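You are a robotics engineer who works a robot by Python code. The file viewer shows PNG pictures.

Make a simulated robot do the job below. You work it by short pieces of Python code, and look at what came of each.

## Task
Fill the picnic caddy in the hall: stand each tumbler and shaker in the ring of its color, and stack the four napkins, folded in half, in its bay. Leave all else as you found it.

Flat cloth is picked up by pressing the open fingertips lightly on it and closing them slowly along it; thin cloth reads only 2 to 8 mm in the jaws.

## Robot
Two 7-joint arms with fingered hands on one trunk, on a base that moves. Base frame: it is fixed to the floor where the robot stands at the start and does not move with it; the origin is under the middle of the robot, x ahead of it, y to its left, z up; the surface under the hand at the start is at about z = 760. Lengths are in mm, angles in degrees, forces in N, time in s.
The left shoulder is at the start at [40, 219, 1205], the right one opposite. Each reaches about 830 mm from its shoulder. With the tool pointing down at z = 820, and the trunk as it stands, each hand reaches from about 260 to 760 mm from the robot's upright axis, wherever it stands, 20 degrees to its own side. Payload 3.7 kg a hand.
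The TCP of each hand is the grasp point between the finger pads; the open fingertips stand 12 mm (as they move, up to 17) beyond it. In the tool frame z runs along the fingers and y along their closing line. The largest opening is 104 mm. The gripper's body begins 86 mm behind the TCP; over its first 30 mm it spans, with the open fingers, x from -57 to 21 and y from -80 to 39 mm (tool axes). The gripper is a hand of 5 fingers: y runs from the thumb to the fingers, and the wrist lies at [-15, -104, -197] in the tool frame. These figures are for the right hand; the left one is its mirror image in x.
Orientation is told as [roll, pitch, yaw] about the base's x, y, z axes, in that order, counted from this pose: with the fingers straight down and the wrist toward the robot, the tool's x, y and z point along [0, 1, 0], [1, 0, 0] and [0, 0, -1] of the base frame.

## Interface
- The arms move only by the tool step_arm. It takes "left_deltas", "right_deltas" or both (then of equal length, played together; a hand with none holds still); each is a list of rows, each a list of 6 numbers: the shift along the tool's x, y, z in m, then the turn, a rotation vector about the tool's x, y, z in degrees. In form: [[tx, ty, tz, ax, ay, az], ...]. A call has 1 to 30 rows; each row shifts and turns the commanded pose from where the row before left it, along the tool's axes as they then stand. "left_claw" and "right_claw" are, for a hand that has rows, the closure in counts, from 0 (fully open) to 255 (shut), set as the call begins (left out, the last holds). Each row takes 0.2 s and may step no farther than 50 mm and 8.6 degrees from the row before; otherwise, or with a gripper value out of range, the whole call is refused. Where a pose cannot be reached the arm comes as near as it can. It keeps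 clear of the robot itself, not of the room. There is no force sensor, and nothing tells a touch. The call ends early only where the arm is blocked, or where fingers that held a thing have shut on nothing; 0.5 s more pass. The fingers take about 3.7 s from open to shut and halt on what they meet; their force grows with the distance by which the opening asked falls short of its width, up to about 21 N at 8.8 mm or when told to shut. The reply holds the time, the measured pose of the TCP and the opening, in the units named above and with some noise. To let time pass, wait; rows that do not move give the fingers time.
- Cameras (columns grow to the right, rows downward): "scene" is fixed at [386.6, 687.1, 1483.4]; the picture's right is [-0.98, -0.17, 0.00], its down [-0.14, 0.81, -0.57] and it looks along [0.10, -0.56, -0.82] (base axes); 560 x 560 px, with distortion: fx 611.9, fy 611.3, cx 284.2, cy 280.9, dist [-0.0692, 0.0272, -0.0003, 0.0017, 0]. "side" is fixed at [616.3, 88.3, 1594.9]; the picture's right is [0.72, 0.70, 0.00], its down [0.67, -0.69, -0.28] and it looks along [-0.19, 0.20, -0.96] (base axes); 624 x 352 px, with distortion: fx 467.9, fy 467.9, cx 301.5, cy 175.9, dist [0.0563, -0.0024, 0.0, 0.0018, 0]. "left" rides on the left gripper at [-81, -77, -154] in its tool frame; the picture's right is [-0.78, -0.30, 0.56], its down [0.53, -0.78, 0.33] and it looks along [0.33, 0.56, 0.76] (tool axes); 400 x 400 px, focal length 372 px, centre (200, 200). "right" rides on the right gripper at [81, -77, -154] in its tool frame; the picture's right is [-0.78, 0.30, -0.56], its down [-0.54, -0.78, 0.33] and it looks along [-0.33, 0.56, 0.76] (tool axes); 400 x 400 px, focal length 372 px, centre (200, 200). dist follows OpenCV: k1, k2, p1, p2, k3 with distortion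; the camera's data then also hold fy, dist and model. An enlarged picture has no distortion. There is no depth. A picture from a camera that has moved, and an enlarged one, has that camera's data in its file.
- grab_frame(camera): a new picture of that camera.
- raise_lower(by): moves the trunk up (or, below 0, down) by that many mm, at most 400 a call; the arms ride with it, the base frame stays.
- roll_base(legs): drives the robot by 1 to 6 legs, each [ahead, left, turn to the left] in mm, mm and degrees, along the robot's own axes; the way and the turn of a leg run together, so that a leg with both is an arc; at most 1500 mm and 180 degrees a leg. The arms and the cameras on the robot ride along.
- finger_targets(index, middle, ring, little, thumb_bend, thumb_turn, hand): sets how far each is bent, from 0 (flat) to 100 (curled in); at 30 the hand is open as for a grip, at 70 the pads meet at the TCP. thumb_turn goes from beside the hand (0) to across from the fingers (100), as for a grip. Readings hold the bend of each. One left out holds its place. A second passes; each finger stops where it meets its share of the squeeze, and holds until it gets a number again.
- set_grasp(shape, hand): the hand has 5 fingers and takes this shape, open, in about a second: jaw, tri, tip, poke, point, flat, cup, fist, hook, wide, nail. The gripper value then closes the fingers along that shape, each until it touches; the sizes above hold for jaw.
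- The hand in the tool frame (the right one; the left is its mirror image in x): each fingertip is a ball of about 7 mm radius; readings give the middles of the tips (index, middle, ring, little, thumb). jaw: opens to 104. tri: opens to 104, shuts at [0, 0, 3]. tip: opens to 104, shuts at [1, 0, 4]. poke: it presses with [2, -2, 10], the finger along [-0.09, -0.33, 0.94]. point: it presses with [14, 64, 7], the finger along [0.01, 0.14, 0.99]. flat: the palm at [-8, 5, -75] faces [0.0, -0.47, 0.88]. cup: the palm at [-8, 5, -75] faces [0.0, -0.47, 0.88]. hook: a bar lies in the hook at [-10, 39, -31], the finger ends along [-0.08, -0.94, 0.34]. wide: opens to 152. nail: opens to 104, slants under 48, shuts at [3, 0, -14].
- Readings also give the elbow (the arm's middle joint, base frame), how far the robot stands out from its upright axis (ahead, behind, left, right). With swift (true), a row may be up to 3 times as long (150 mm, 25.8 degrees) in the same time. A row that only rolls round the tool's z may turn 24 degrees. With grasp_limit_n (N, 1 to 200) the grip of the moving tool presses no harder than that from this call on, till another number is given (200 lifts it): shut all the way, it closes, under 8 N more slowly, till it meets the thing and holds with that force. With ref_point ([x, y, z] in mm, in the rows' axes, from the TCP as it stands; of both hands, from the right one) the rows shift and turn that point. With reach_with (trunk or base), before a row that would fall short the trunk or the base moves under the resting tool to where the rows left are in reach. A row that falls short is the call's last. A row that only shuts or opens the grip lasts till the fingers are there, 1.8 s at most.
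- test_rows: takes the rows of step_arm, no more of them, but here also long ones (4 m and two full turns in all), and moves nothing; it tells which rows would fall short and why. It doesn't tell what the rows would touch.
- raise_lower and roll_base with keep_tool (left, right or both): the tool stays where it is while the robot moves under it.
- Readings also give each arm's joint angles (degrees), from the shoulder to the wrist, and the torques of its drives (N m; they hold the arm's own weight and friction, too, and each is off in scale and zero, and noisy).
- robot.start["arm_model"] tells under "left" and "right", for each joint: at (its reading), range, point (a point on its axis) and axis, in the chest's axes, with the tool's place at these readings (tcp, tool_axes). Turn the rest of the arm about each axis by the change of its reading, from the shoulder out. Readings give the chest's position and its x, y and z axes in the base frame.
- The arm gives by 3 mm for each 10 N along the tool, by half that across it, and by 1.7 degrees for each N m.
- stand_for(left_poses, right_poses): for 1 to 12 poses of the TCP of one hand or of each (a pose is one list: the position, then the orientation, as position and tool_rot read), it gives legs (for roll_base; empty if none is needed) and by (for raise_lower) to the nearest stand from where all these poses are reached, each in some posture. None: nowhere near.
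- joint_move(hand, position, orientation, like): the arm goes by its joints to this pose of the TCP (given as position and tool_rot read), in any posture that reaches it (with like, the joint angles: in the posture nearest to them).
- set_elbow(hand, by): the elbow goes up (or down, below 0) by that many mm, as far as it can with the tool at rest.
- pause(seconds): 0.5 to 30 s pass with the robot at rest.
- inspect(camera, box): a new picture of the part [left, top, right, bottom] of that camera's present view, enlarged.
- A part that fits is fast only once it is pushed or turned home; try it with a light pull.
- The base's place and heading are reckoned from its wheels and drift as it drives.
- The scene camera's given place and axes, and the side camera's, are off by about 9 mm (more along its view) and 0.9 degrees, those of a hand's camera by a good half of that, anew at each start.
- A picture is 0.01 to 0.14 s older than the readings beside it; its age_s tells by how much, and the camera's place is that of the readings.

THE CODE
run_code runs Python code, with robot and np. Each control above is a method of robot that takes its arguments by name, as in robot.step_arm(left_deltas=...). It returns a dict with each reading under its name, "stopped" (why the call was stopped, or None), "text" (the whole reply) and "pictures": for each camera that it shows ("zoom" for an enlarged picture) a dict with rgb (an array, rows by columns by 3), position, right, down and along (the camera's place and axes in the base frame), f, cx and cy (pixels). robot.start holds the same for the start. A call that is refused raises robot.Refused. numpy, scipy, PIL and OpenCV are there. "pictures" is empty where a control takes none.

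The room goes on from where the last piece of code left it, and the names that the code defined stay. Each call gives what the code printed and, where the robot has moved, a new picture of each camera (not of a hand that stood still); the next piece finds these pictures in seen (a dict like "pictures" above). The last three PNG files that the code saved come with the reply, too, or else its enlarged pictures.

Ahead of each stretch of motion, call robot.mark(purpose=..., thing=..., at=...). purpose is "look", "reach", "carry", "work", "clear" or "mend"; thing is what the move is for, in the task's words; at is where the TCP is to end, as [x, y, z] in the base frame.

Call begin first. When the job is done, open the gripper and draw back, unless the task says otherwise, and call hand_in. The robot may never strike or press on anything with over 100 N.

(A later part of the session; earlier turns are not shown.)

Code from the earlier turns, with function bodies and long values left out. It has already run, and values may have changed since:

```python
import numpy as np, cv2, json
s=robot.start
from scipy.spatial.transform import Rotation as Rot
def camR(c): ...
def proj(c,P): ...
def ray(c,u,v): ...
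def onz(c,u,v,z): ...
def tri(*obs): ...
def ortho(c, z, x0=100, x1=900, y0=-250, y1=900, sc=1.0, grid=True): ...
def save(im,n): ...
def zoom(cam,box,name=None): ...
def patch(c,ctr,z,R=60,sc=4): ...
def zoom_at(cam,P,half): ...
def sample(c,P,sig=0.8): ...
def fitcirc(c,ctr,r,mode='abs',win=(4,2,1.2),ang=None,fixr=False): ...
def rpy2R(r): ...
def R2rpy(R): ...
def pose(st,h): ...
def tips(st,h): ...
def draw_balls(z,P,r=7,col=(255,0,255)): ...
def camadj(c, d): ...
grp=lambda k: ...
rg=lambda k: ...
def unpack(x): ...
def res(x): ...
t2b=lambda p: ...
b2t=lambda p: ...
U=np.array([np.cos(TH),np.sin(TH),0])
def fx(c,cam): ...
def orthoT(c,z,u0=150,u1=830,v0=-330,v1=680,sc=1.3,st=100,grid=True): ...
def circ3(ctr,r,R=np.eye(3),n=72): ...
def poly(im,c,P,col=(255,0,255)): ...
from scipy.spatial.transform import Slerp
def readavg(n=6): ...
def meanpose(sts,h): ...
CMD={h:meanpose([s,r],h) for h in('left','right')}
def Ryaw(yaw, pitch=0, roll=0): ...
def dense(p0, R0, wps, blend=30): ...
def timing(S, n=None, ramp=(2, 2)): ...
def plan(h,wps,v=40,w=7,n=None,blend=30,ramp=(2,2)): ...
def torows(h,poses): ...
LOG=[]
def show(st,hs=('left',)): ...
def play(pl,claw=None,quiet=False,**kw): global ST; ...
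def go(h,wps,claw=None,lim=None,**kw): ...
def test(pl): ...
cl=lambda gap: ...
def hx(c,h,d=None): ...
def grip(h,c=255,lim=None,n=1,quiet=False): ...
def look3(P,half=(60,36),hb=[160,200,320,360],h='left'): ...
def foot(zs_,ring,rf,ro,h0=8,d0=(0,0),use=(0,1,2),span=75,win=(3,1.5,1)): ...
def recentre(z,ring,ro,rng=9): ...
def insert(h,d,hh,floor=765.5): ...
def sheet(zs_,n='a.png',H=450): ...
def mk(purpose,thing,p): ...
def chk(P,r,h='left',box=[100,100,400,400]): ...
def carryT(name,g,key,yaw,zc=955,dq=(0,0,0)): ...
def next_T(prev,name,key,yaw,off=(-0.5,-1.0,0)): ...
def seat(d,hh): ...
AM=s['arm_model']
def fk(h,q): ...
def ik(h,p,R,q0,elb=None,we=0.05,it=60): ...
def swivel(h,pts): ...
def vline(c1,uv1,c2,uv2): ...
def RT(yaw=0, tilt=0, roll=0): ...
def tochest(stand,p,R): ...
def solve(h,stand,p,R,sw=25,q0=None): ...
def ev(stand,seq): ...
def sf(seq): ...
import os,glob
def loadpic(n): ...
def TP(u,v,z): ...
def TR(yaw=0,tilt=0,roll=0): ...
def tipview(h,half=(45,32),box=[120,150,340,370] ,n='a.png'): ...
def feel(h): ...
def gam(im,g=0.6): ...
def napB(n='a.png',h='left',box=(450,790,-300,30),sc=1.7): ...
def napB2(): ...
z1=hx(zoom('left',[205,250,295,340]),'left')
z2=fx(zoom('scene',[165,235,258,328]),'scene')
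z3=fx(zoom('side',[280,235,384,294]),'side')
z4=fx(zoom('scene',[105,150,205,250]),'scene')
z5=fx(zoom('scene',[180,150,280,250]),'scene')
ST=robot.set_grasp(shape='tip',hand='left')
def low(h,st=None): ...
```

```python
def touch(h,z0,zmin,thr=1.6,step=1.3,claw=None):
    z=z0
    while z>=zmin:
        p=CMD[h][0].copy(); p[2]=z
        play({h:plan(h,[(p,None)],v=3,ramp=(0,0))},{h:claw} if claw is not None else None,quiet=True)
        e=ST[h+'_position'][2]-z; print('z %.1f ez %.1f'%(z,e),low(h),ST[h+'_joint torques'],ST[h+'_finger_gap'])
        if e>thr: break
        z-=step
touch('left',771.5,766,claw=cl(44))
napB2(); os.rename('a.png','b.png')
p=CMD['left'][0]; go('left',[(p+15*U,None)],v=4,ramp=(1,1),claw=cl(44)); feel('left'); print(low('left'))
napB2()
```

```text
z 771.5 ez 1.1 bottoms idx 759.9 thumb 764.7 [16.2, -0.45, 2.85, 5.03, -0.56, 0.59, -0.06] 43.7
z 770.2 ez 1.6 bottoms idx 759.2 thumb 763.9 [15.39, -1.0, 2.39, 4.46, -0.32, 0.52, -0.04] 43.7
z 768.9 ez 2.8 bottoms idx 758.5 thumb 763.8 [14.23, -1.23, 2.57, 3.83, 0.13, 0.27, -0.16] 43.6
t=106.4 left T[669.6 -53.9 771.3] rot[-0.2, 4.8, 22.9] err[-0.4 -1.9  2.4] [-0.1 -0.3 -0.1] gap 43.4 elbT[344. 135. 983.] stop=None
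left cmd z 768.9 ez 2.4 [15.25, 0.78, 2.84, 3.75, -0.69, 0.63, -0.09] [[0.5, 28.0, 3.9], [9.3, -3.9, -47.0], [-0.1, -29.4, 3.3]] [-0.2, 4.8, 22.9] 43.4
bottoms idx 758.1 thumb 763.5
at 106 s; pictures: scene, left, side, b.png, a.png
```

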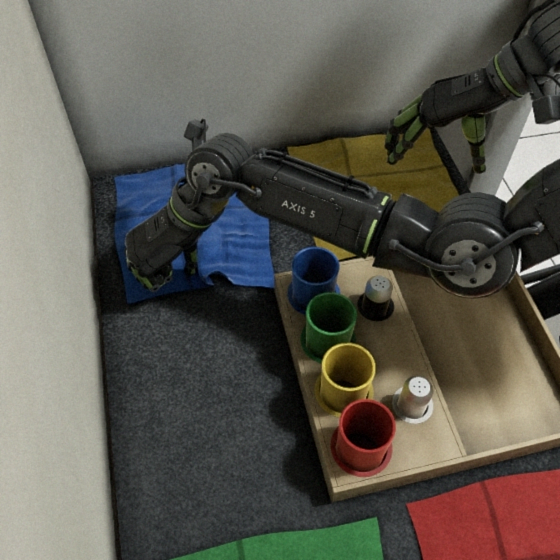

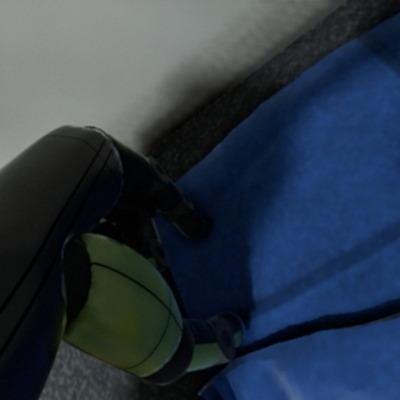

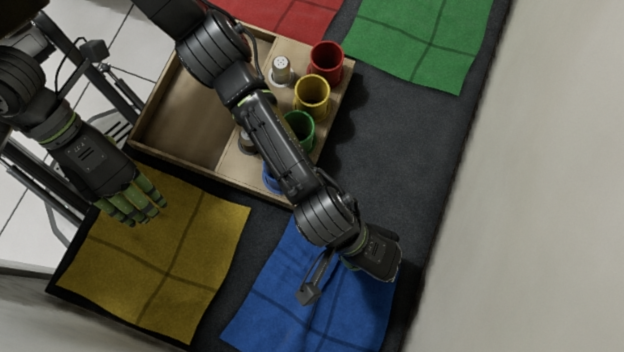

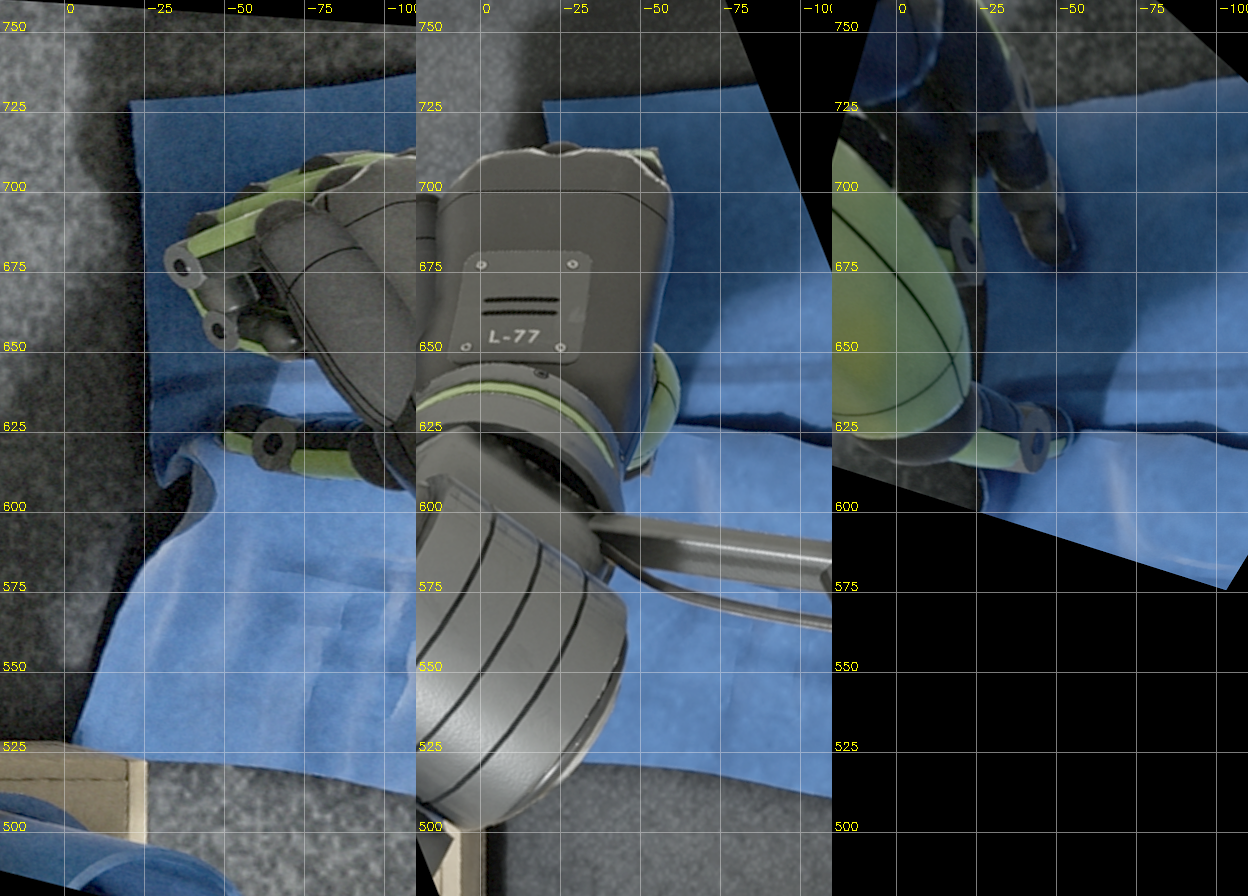

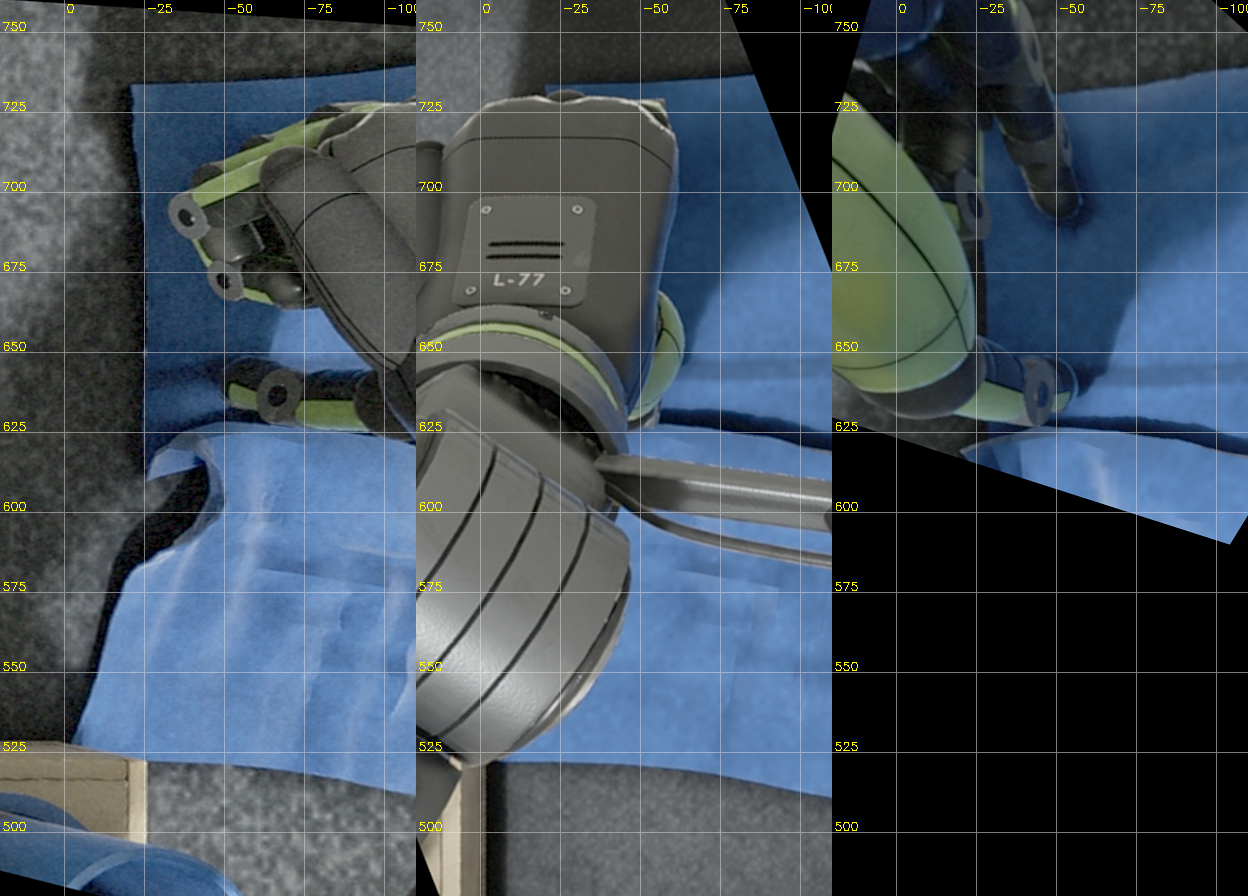

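```python
p=CMD['left'][0]; go('left',[(p+12*U,None)],v=4,ramp=(1,1),claw=cl(44)); feel('left'); print(low('left'))
def napB2(u1=775):
    za=fx(zoom('scene',[100,225,305,320]),'scene'); zc=fx(zoom('side',[250,195,420,300]),'side')
    save(np.hstack([gam(orthoT(z,761,480,u1,-110,20,3.2,25),.6) for z in (za,zc,hx(zoom('left',[100,100,400,400]),'left'))]),'a.png')
napB2()
z1=zoom('left',[150,170,250,270]); sheet([{'rgb':gam(z1['rgb'],.4)}],'b.png',700)
```

```text
t=107.6 left T[681.5 -53.9 771.5] rot[-0.1, 4.8, 23.0] err[-0.5 -1.9  2.6] [-0.  -0.2  0. ] gap 43.7 elbT[352. 128. 993.] stop=None
left cmd z 768.9 ez 2.6 [15.72, 0.45, 2.52, 3.62, -0.63, 0.71, -0.09] [[-0.9, 28.9, 3.6], [9.3, -3.9, -47.0], [-0.1, -29.4, 3.3]] [-0.1, 4.8, 23.0] 43.7
bottoms idx 758.5 thumb 763.7
at 108 s; pictures: scene, left, side, a.png, b.png
```

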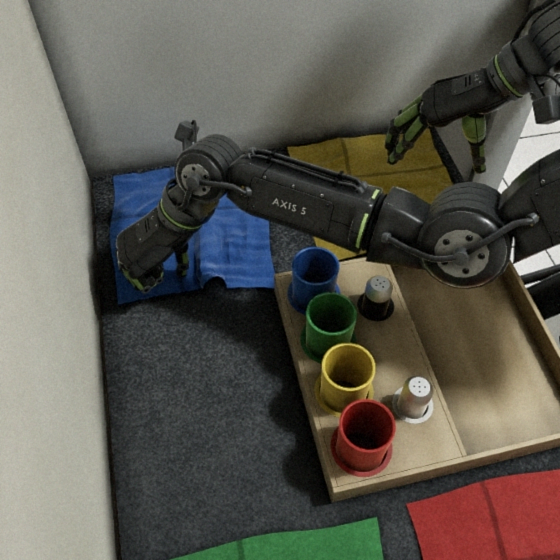

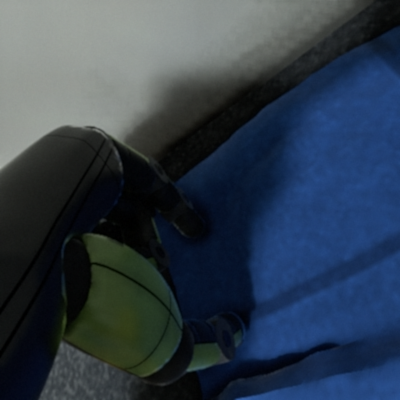

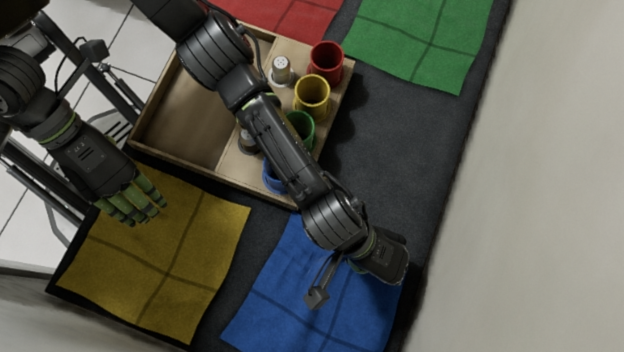

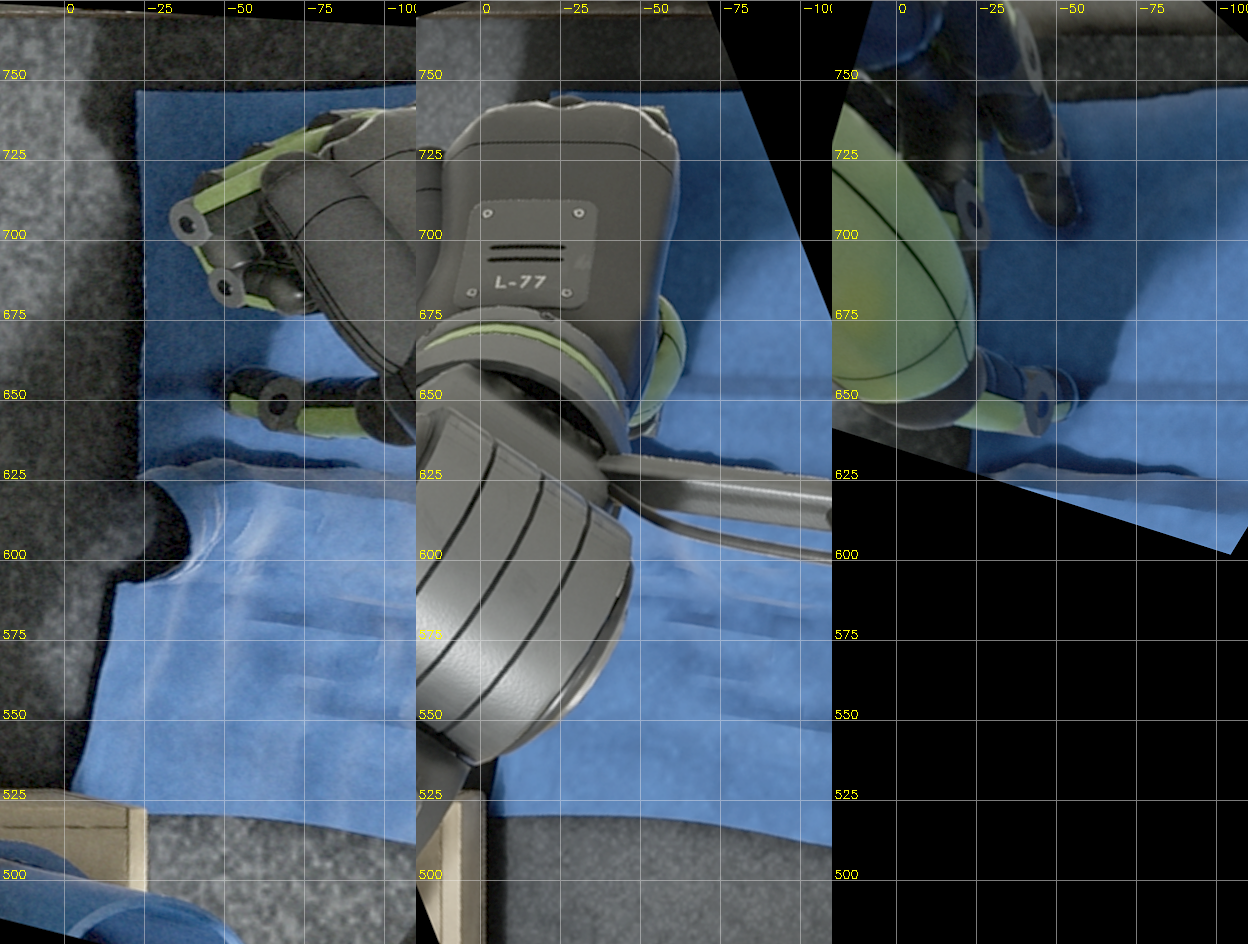

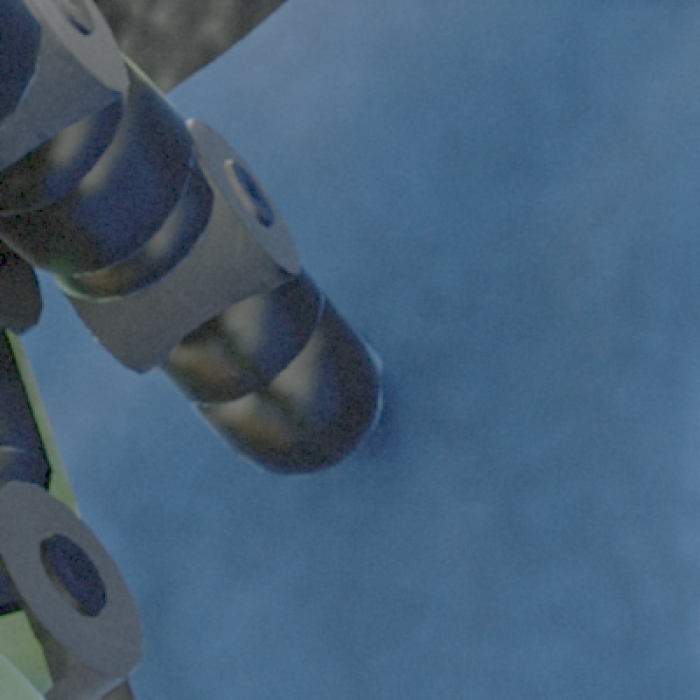

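```python
p=CMD['left'][0]; go('left',[(p+19*U,None)],v=4,ramp=(1,1),claw=cl(44)); feel('left'); print(low('left'))
napB2(); os.rename('a.png','b.png'); napB()
```

```text
t=109.4 left T[700.7 -53.8 771.8] rot[-0.1, 4.8, 23.0] err[-0.3 -1.8  2.9] [-0.  -0.2  0. ] gap 44.1 elbT[ 365.  116. 1012.] stop=None
left cmd z 768.9 ez 2.9 [16.51, 0.07, 2.36, 4.13, -0.46, 0.75, -0.11] [[-0.9, 28.9, 3.6], [9.3, -3.9, -47.0], [-0.1, -29.4, 3.3]] [-0.1, 4.8, 23.0] 44.1
bottoms idx 758.8 thumb 764.0
at 109 s; pictures: scene, left, side, b.png, a.png
```

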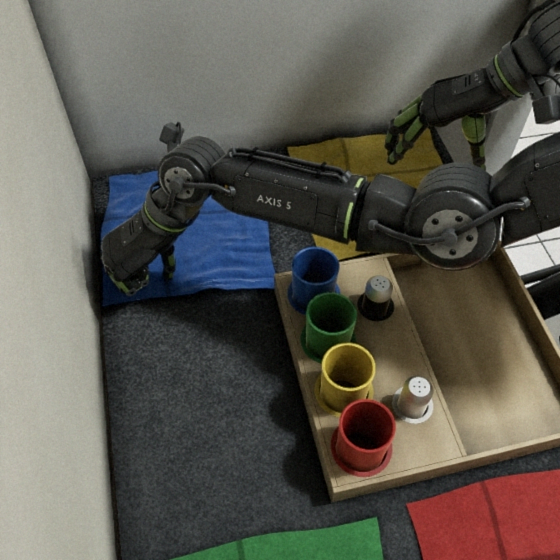

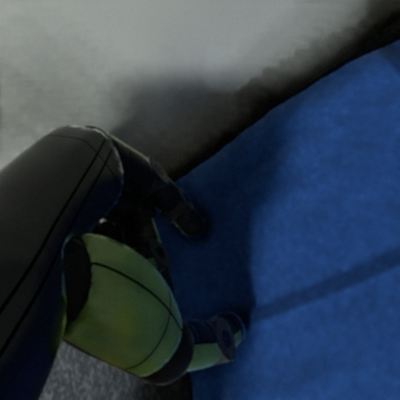

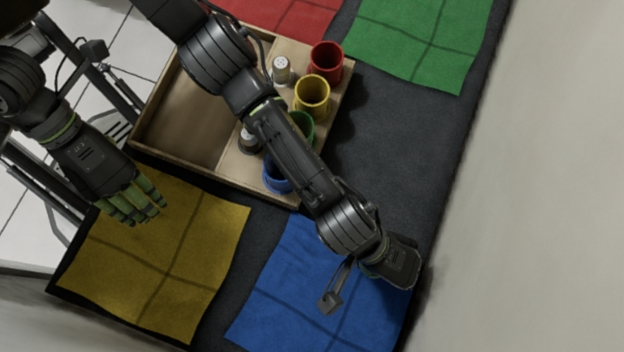

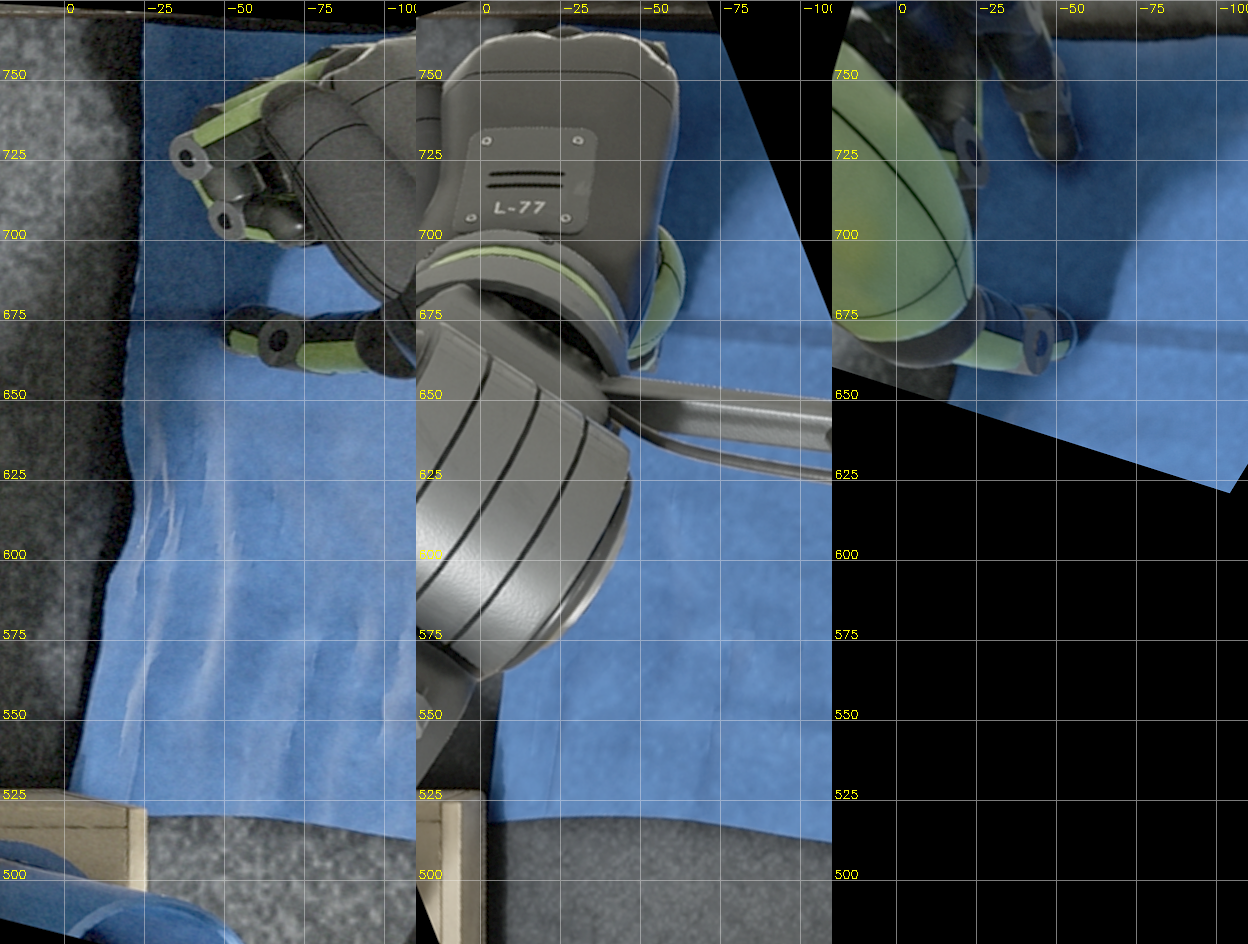

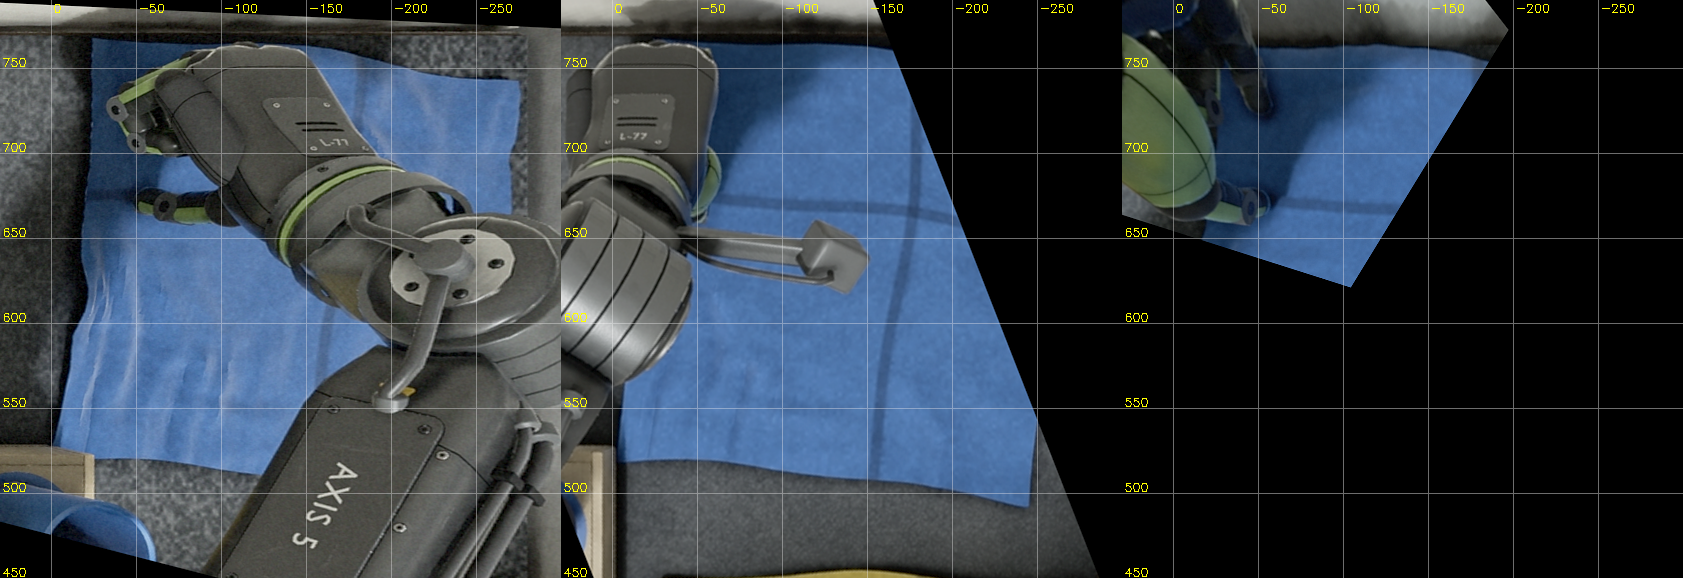

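```python
mk('reach','blue napkin',TP(641,-36.5,769))
p=CMD['left'][0]
go('left',[(p+[0,0,14],None,6),(TP(641,-36.5,783),TR(-5,-1),6),(TP(641,-36.5,772),None)],v=14,claw=cl(44))
go('left',[(TP(641,-36.5,771.5),None)],n=3,claw=cl(58)); feel('left')
touch('left',769,764,thr=2.0,claw=cl(58))
mk('work','blue napkin',TP(641,-36.5,769))
grip('left',cl(32),7); feel('left'); print(low('left'))
napB2()
```

```text
t=111.3 left T[641.3 -36.8 772.5] rot[-0.1, 0.9, 18.2] err[ 0.3 -0.3  0.5] [-0.1 -0.1  0.2] gap 44.3 elbT[318. 178. 953.] stop=None
t=112.5 left T[641.1 -37.1 772.4] rot[-0.2, 0.9, 18.2] err[ 0.1 -0.6  0.9] [-0.2 -0.2  0.2] gap 56.0 elbT[318. 178. 953.] stop=None
left cmd z 771.5 ez 0.9 [14.99, 0.49, 3.56, 5.27, -0.48, 0.56, -0.08] [[-0.5, 35.9, 3.5], [9.3, -3.9, -47.0], [-0.7, -37.4, 3.0]] [-0.2, 0.9, 18.2] 56.0
z 769.0 ez 0.6 bottoms idx 758.6 thumb 760.1 [14.53, 1.13, 3.55, 5.12, -0.44, 0.61, -0.12] 56.0
z 767.7 ez 1.6 bottoms idx 758.4 thumb 759.8 [13.82, 0.24, 3.07, 4.37, -0.48, 0.39, -0.06] 55.8
z 766.4 ez 2.7 bottoms idx 758.2 thumb 759.5 [12.16, 1.43, 3.14, 3.55, -0.32, 0.29, -0.1] 55.5
t=115.3 left T[641.8 -36.8 768.1] rot[-0.2, 0.7, 18.2] err[ 0.8 -0.3  1.7] [-0.1 -0.3  0.2] gap 31.1 elbT[317. 177. 953.] stop=None
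left cmd z 766.4 ez 1.7 [12.61, 0.39, 2.92, 4.22, -0.09, 0.03, -0.15] [[-1.4, 17.8, 1.6], [9.1, -4.3, -52.8], [-0.7, -15.0, 1.0]] [-0.2, 0.7, 18.2] 31.1
bottoms idx 759.3 thumb 760.3
at 116 s; pictures: scene, left, side, a.png
```

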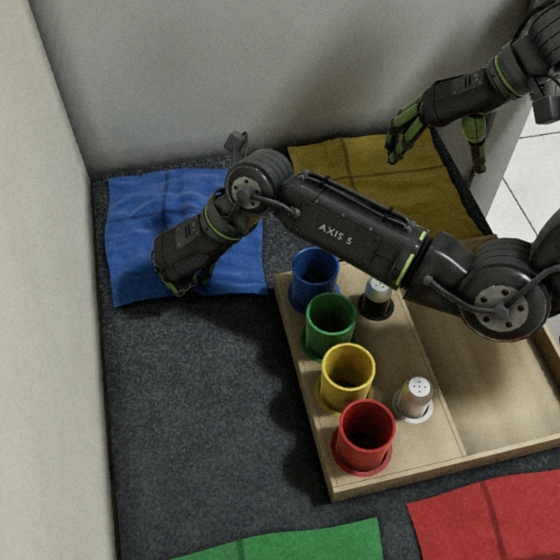

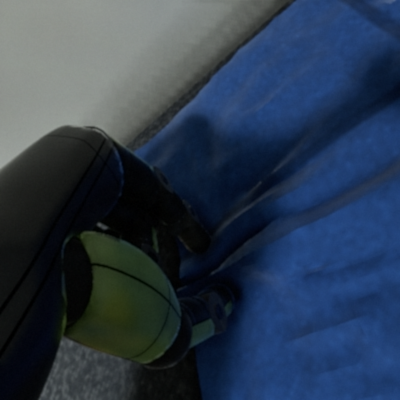

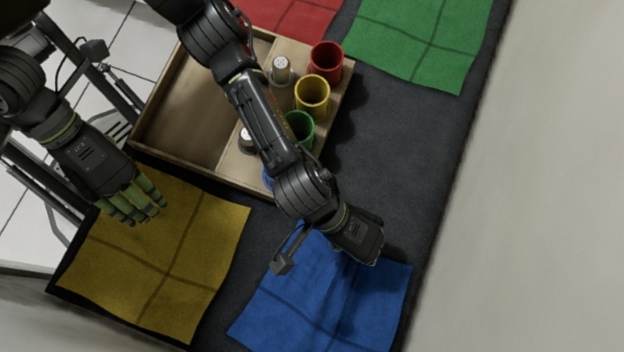

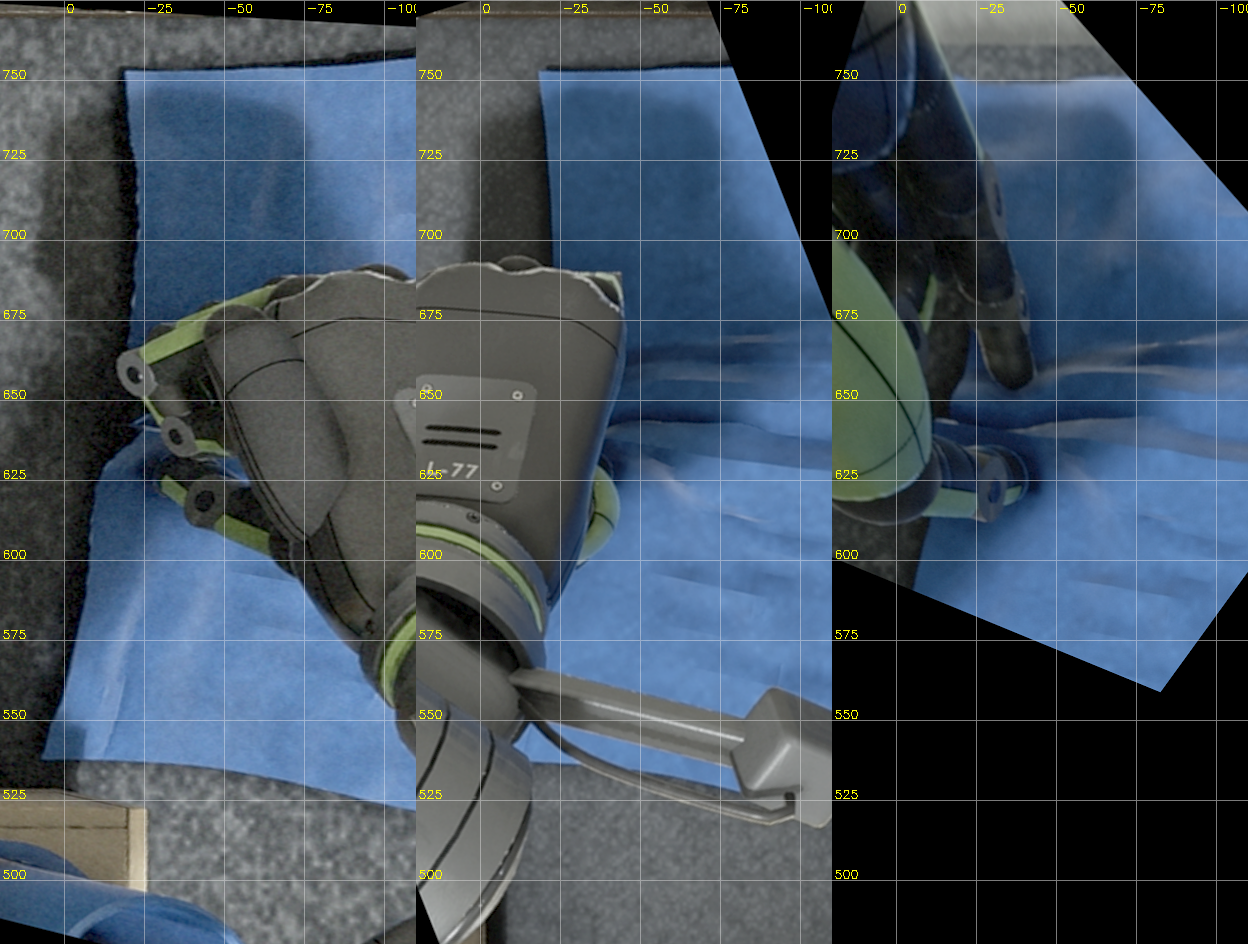

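```python
grip('left',255,7); feel('left'); print(low('left'),ST['left_bend'])
z1=zoom('left',[150,200,300,350]); 
go('left',[(TP(641,-36.5,778),None,6),(TP(642,-26,797),None)],v=8,claw=255); feel('left')
napB('a.png')
z2=zoom('left',[150,200,300,350]); z3=zoom('scene',[120,220,260,330])
sheet([{'rgb':gam(z['rgb'],.45)} for z in (z1,z2,z3)],'b.png',560)
```

```text
t=116.4 left T[641.5 -37.2 767.9] rot[-0.2, 0.7, 18.2] err[ 0.5 -0.7  1.5] [-0.1 -0.3  0.2] gap 20.4 elbT[316. 178. 953.] stop=None
left cmd z 766.4 ez 1.5 [12.21, 0.8, 2.95, 4.49, -0.13, -0.06, -0.15] [[-1.2, 12.4, 1.4], [8.4, -3.8, -56.4], [-1.4, -10.3, 0.8]] [-0.2, 0.7, 18.2] 20.4
bottoms idx 759.4 thumb 760.2 [68.0, 99.0, 100.0, 100.0, 64.0, 100.0]
t=118.2 left T[642.3 -26.6 797.1] rot[-0.2, 0.8, 18.2] err[ 0.3 -0.6  0.1] [-0.1 -0.3  0.2] gap 14.6 elbT[320. 187. 956.] stop=None
left cmd z 797.0 ez 0.1 [15.32, 1.47, 3.77, 4.99, -0.46, 0.52, -0.12] [[-1.4, 9.3, 1.8], [7.8, -2.3, -58.9], [-0.7, -6.8, 1.2]] [-0.2, 0.8, 18.2] 14.6
at 118 s; pictures: scene, left, side, a.png, b.png
```

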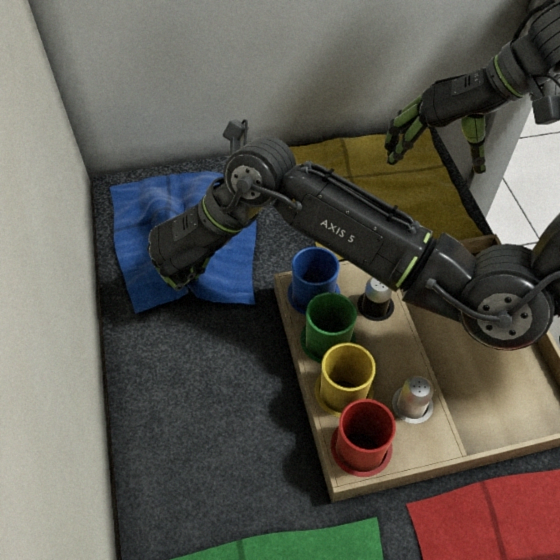

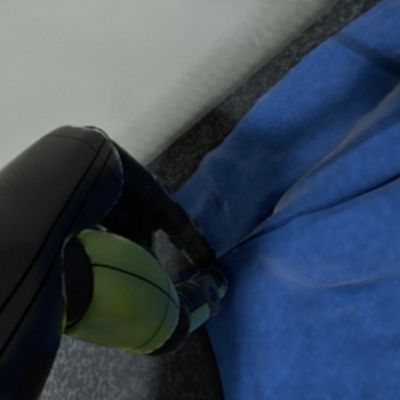

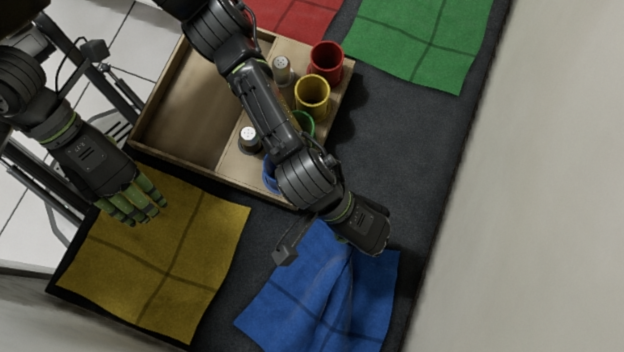

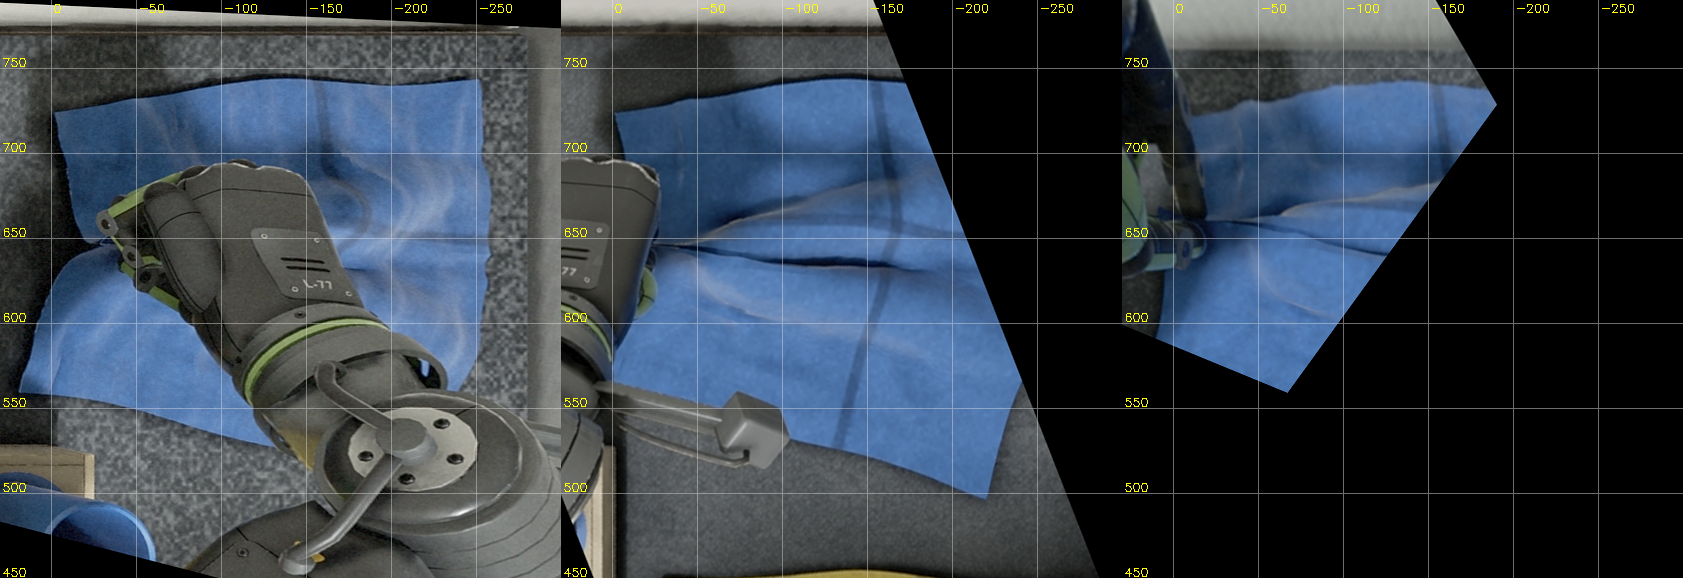

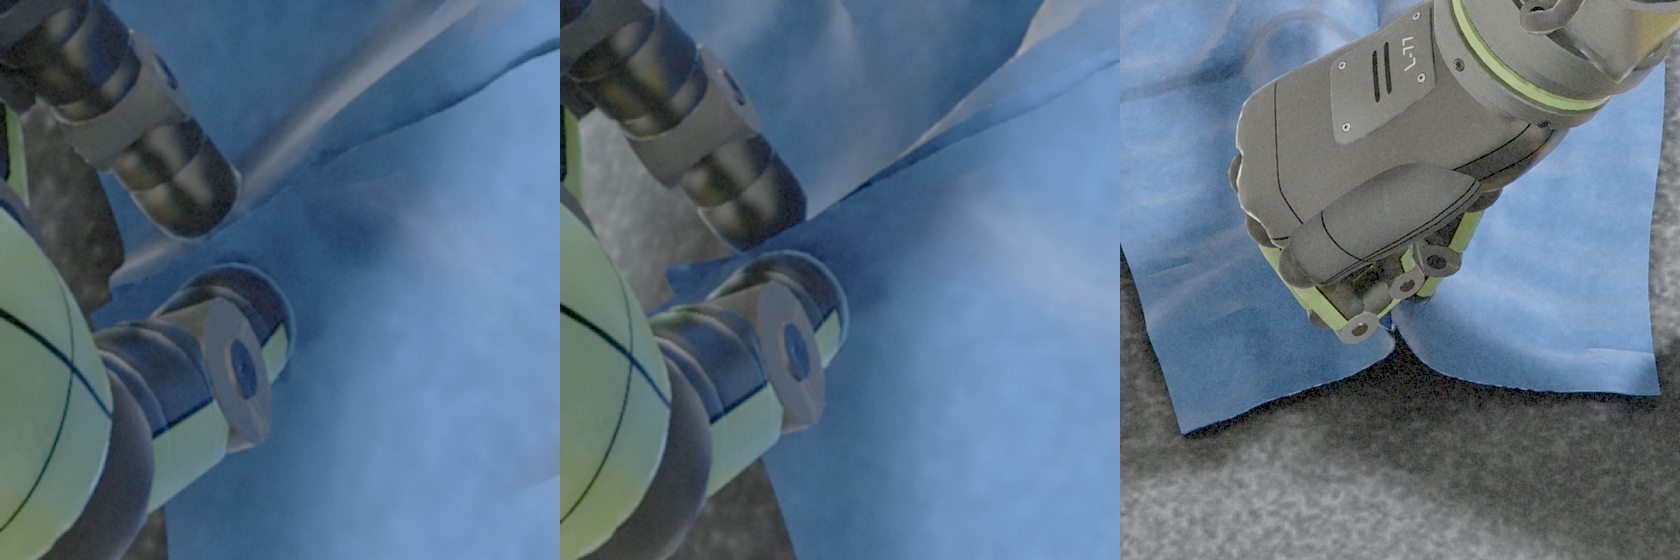

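```python
mk('work','blue napkin',TP(640,42,795))
ST=robot.set_grasp(shape='tip',hand='right'); print(ST['right_fingertips'])
def both(wl,wr,claw=None,v=30,w=7,blend=30,ramp=(2,2),n=None,dry=False,**kw):
    a=plan('left',wl,v=v,w=w,blend=blend,ramp=ramp,n=n); b=plan('right',wr,v=v,w=w,blend=blend,ramp=ramp,n=n); n=max(len(a),len(b))
    pl={'left':plan('left',wl,v=v,w=w,blend=blend,ramp=ramp,n=n),'right':plan('right',wr,v=v,w=w,blend=blend,ramp=ramp,n=n)}
    if dry: return pl
    return play(pl,claw,**kw)
pl=both([(TP(640,42,795),TR(-2,-1))],[(TP(390,-110,850),TR(-14))],n=9,dry=True); print(test(pl))
play(pl,{'left':255,'right':cl(58)})
```

```text
[[0.4, 58.1, 1.7], [-9.0, -2.7, -43.7], [-24.9, -7.5, -50.4], [-35.9, -8.9, -54.6], [-0.3, -59.4, 1.7]]
every row is in reach
left fingertips at the last pose, as now bent (base frame): [[582.0, 290.0, 793.0], [568.0, 295.0, 855.0], [561.0, 311.0, 861.0], [555.0, 321.0, 867.0], [567.0, 285.0, 795.0]]
right fingertips at the last pose, as now bent (base frame): [[459.0, 59.0, 849.0], [399.0, 41.0, 898.0], [398.0, 24.0, 905.0], [400.0, 12.0, 912.0], [342.0, 41.0, 848.0]]
t=121.2 left T[641.2 -13.8 797.2] rot[0.0, 0.9, 18.5] err[  1.2 -55.8   2.2] [ 0.  -0.1 -2.5] gap 14.6 elbT[318. 196. 955.] stop=stopped in row 4 (right hand): the arm was blocked; the commanded pose is now the measured one
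t=121.2 right T[304.9 -77.3 881. ] rot[-0.1, 0.6, 2.0] err[-85.1  32.7  31. ] [-0.2  0.6 -7. ] gap 36.3 elbT[  41. -223.  900.] stop=stopped in row 4 (right hand): the arm was blocked; the commanded pose is now the measured one
time_s: 121.2
left_position: [595.6, 237.8, 797.2]
left_tool_rot: [0.0, 0.9, 18.5]
left_finger_gap: 14.6
left_shape: tip
left_bend: [70.0, 100.0, 100.0, 100.0, 66.0, 100.0]
left_fingertips: [[-1.4, 9.3, 1.8], [7.8, -2.3, -58.9], [25.6, -3.5, -65.7], [37.5, -5.9, -70.5], [-0.7, -6.8, 1.2]]
left_joint angles: [31.7, 17.1, -23.9, 78.3, 4.7, -73.1, 38.6]
left_joint torques: [14.1, 1.76, 3.88, 5.45, -0.39, 0.52, -0.13]
left_elbow: [216.0, 305.0, 955.0]
right_position: [310.9, 48.0, 881.0]
right_tool_rot: [-0.1, 0.6, 2.0]
right_finger_gap: 36.3
right_shape: tip
right_bend: [68.0, 95.0, 97.0, 98.0, 58.0, 100.0]
right_fingertips: [[2.0, 13.7, 1.0], [-8.9, -4.3, -50.5], [-24.3, -7.2, -58.3], [-36.0, -8.2, -64.2], [0.8, -19.7, 2.3]]
right_joint angles: [13.9, -2.3, -61.2, 123.7, -21.8, -111.7, 48.6]
right_joint torques: [8.22, -5.0, 1.3, 3.87, -0.65, 0.41, 0.1]
right_elbow: [125.1, -188.9, 899.9]
left joints allow a turn about the tool's z of: [100.0, -80.0]
right joints allow a turn about the tool's z of: [10.0, -270.0]
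trunk travel left (down, up): [-442.0, 30.0]
robot x, y, heading: [4.4, -1.1, -0.0]
stands out: [640.0, 310.0, 380.0, 280.0]
chest position: [1.9, 1.6, 1204.7]
chest axes: [[1.0, 0.0001, -0.0016], [-0.0001, 1.0, -0.0014], [0.0016, 0.0014, 1.0]]
stopped in row 4 (right hand): the arm was blocked; the commanded pose is now the measured one
Traceback (most recent call last):
  File "code57", line 10, in <module>
    play(pl,{'left':255,'right':cl(58)})
    ~~~~^^^^^^^^^^^^^^^^^^^^^^^^^^^^^^^^
  File "code11", line 58, in play
    if st['stopped']: print(st['text']); raise RuntimeError('stopped')
                                         ^^^^^^^^^^^^^^^^^^^^^^^^^^^^^
RuntimeError: stopped
at 122 s; pictures: scene, right, left, side
```

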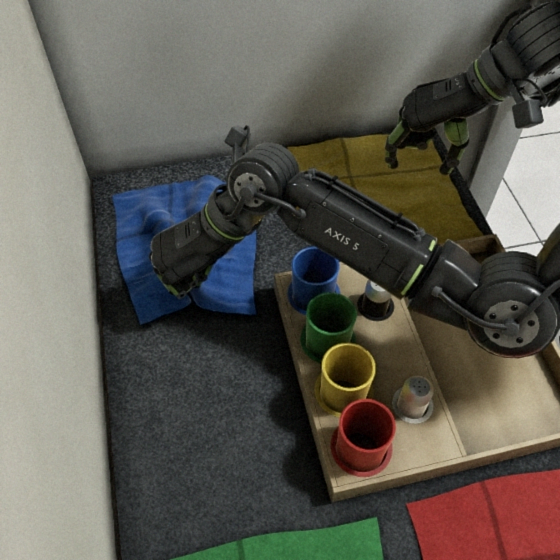

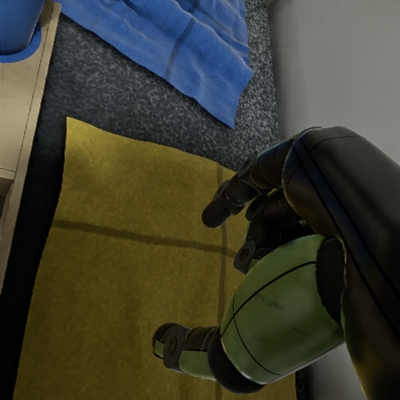

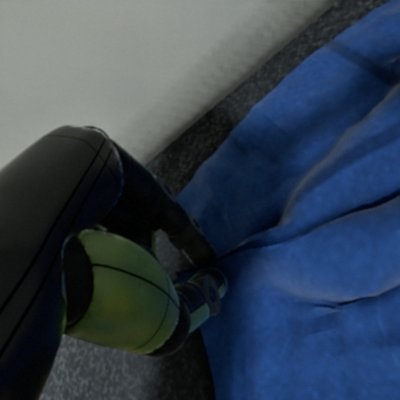

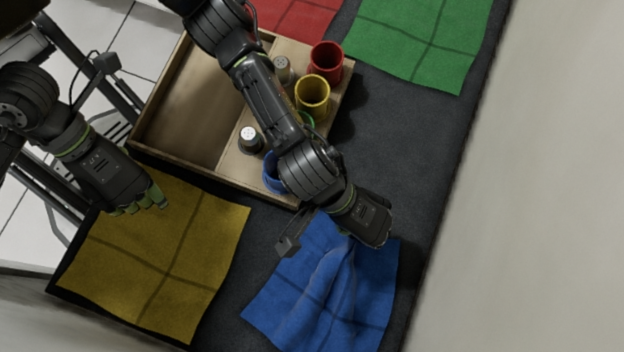

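```python
for h in('left','right'): CMD[h]=pose(ST,h)
def chestT(st): return np.array(st['chest position'],float),np.array(st['chest axes'],float).T
def follow(h,q,poses,c,Q,wt=np.ones(7),sub=4):
    q=np.array(q,float); out=[]; rg=np.array(AM[h]['range']); P0,R0_,_,_=fk(h,q)
    for p,R in poses:
        p1,R1=Q.T@(p-c),Q.T@R; sl=Slerp([0,1],Rot.from_matrix([R0_,R1]))
        for t in np.linspace(0,1,sub+1)[1:]:
            pt,Rt=P0+(p1-P0)*t,sl(t).as_matrix()
            for _ in range(2):
                P,Rr,pts,ax=fk(h,q); e=np.r_[pt-P,200*Rot.from_matrix(Rt@Rr.T).as_rotvec()]; J=np.vstack([np.cross(ax,P-pts).T,200*ax.T])
                q=q+np.degrees((J*wt).T@np.linalg.solve((J*wt)@J.T+np.eye(6),e))
        P0,R0_=p1,R1; out.append((q.copy(),c+Q@fk(h,q)[2][3],np.minimum(q-rg[:,0],rg[:,1]-q)))
    return out
seq=[s]+LOG
for a,b in zip(seq[:-1],seq[1:]):
    pa,Ra=pose(a,'left'); pb,Rb=pose(b,'left')
    if np.linalg.norm(pa-pb)<60: continue
    c,Q=chestT(b); sl=Slerp([0,1],Rot.from_matrix([Ra,Rb])); hz=max(pa[2],pb[2],900)
    ps=[(pa+(pb-pa)*t,sl(t).as_matrix()) for t in np.linspace(0,1,8)[1:]]
    o=follow('left',a['left_joint angles'],ps,c,Q)[-1]
    print(b['time_s'],'from %.0f model %.0f real %.0f'%(swivel('left',fk('left',a['left_joint angles'])[2]),swivel('left',fk('left',o[0])[2]),swivel('left',fk('left',b['left_joint angles'])[2])),(o[1]-b['left_elbow']).round())
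print(swivel('right',fk('right',ST['right_joint angles'])[2]))
```

```text
4.0 from 46 model 37 real 39 [ 3. -8. -6.]
10.0 from 37 model 34 real 35 [-2. -7. -2.]
16.9 from 35 model 48 real 42 [-1. 18. 15.]
21.9 from 42 model 20 real 26 [-12. -25.  -9.]
29.9 from 26 model 25 real 13 [-4. 31. 10.]
36.7 from 13 model 12 real 3 [ 7. 42.  5.]
43.4 from 12 model 17 real 17 [ 2. -1. -0.]
48.8 from 17 model 30 real 24 [-2. 23. 10.]
55.8 from 24 model 17 real 19 [ 1. -7. -2.]
60.6 from 19 model 23 real 21 [-2.  8.  3.]
67.3 from 22 model 28 real 24 [-4. 10.  6.]
72.1 from 24 model 34 real 30 [-7. 12.  8.]
79.3 from 31 model 4 real 24 [-12. -66. -16.]
81.1 from 24 model 24 real 24 [1. 1. 0.]
111.3 from 24 model 27 real 28 [ 1. -3. -1.]
11.943180832110377
at 122 s; pictures: none, as the robot has not moved
```

```python
def basepose(st=None):
    x,y,hd=(st or ST)['robot x, y, heading']; return np.array([x,y,0.]),hd
def roll_to(u,v,hd,keep=None,off=np.zeros(3)):
    global ST
    b,h0=basepose(); dl=t2b([u,v,0])+off-b; dh=hd+23-h0
    dl=Rot.from_euler('z',-h0,degrees=True).apply(dl)
    leg=[float(dl[0]),float(dl[1]),float(dh)]
    st=robot.roll_base(legs=[leg],**({'keep_tool':keep} if keep else {})); ST=st; LOG.append(st)
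    for h in('left','right'): CMD[h]=pose(st,h)
    b,h1=basepose(); print('leg',np.round(leg,1),'base T',b2t(b).round(1),round(h1-23,1),st['stopped']); show(st,['left','right'])
    if st['stopped']: print(st['text']); raise RuntimeError('stopped')
    return st
mk('work','blue napkin',TP(641,46,797))
b,h0=basepose(); bt=b2t(b)
roll_to(bt[0],bt[1]+60,h0-23); print(ST['right_fingertips'],ST['left_fingertips'])
napB('a.png',box=(450,790,-250,100),sc=1.6)
```

```text
leg [-23.4  55.2   0. ] base T [-1.7 57.9  0. ] -22.7 None
t=123.4 left T[640.5  47.6 797.1] rot[-0.1, 0.9, 18.7] err[0. 0. 0.] [0. 0. 0.] gap 14.6 elbT[316. 256. 955.] stop=None
t=123.4 right T[304.1 -16.5 881. ] rot[-0.1, 0.6, 2.1] err[0. 0. 0.] [0. 0. 0.] gap 56.0 elbT[  42. -163.  900.] stop=None
[[0.2, 36.1, 4.2], [-9.6, -3.7, -46.9], [-25.0, -6.9, -55.1], [-36.3, -7.2, -62.1], [0.2, -36.1, 3.2]] [[-1.4, 9.3, 1.8], [7.8, -2.3, -58.9], [25.6, -3.5, -65.7], [37.5, -5.9, -70.5], [-0.7, -6.8, 1.2]]
at 124 s; pictures: scene, right, left, side, a.png
```

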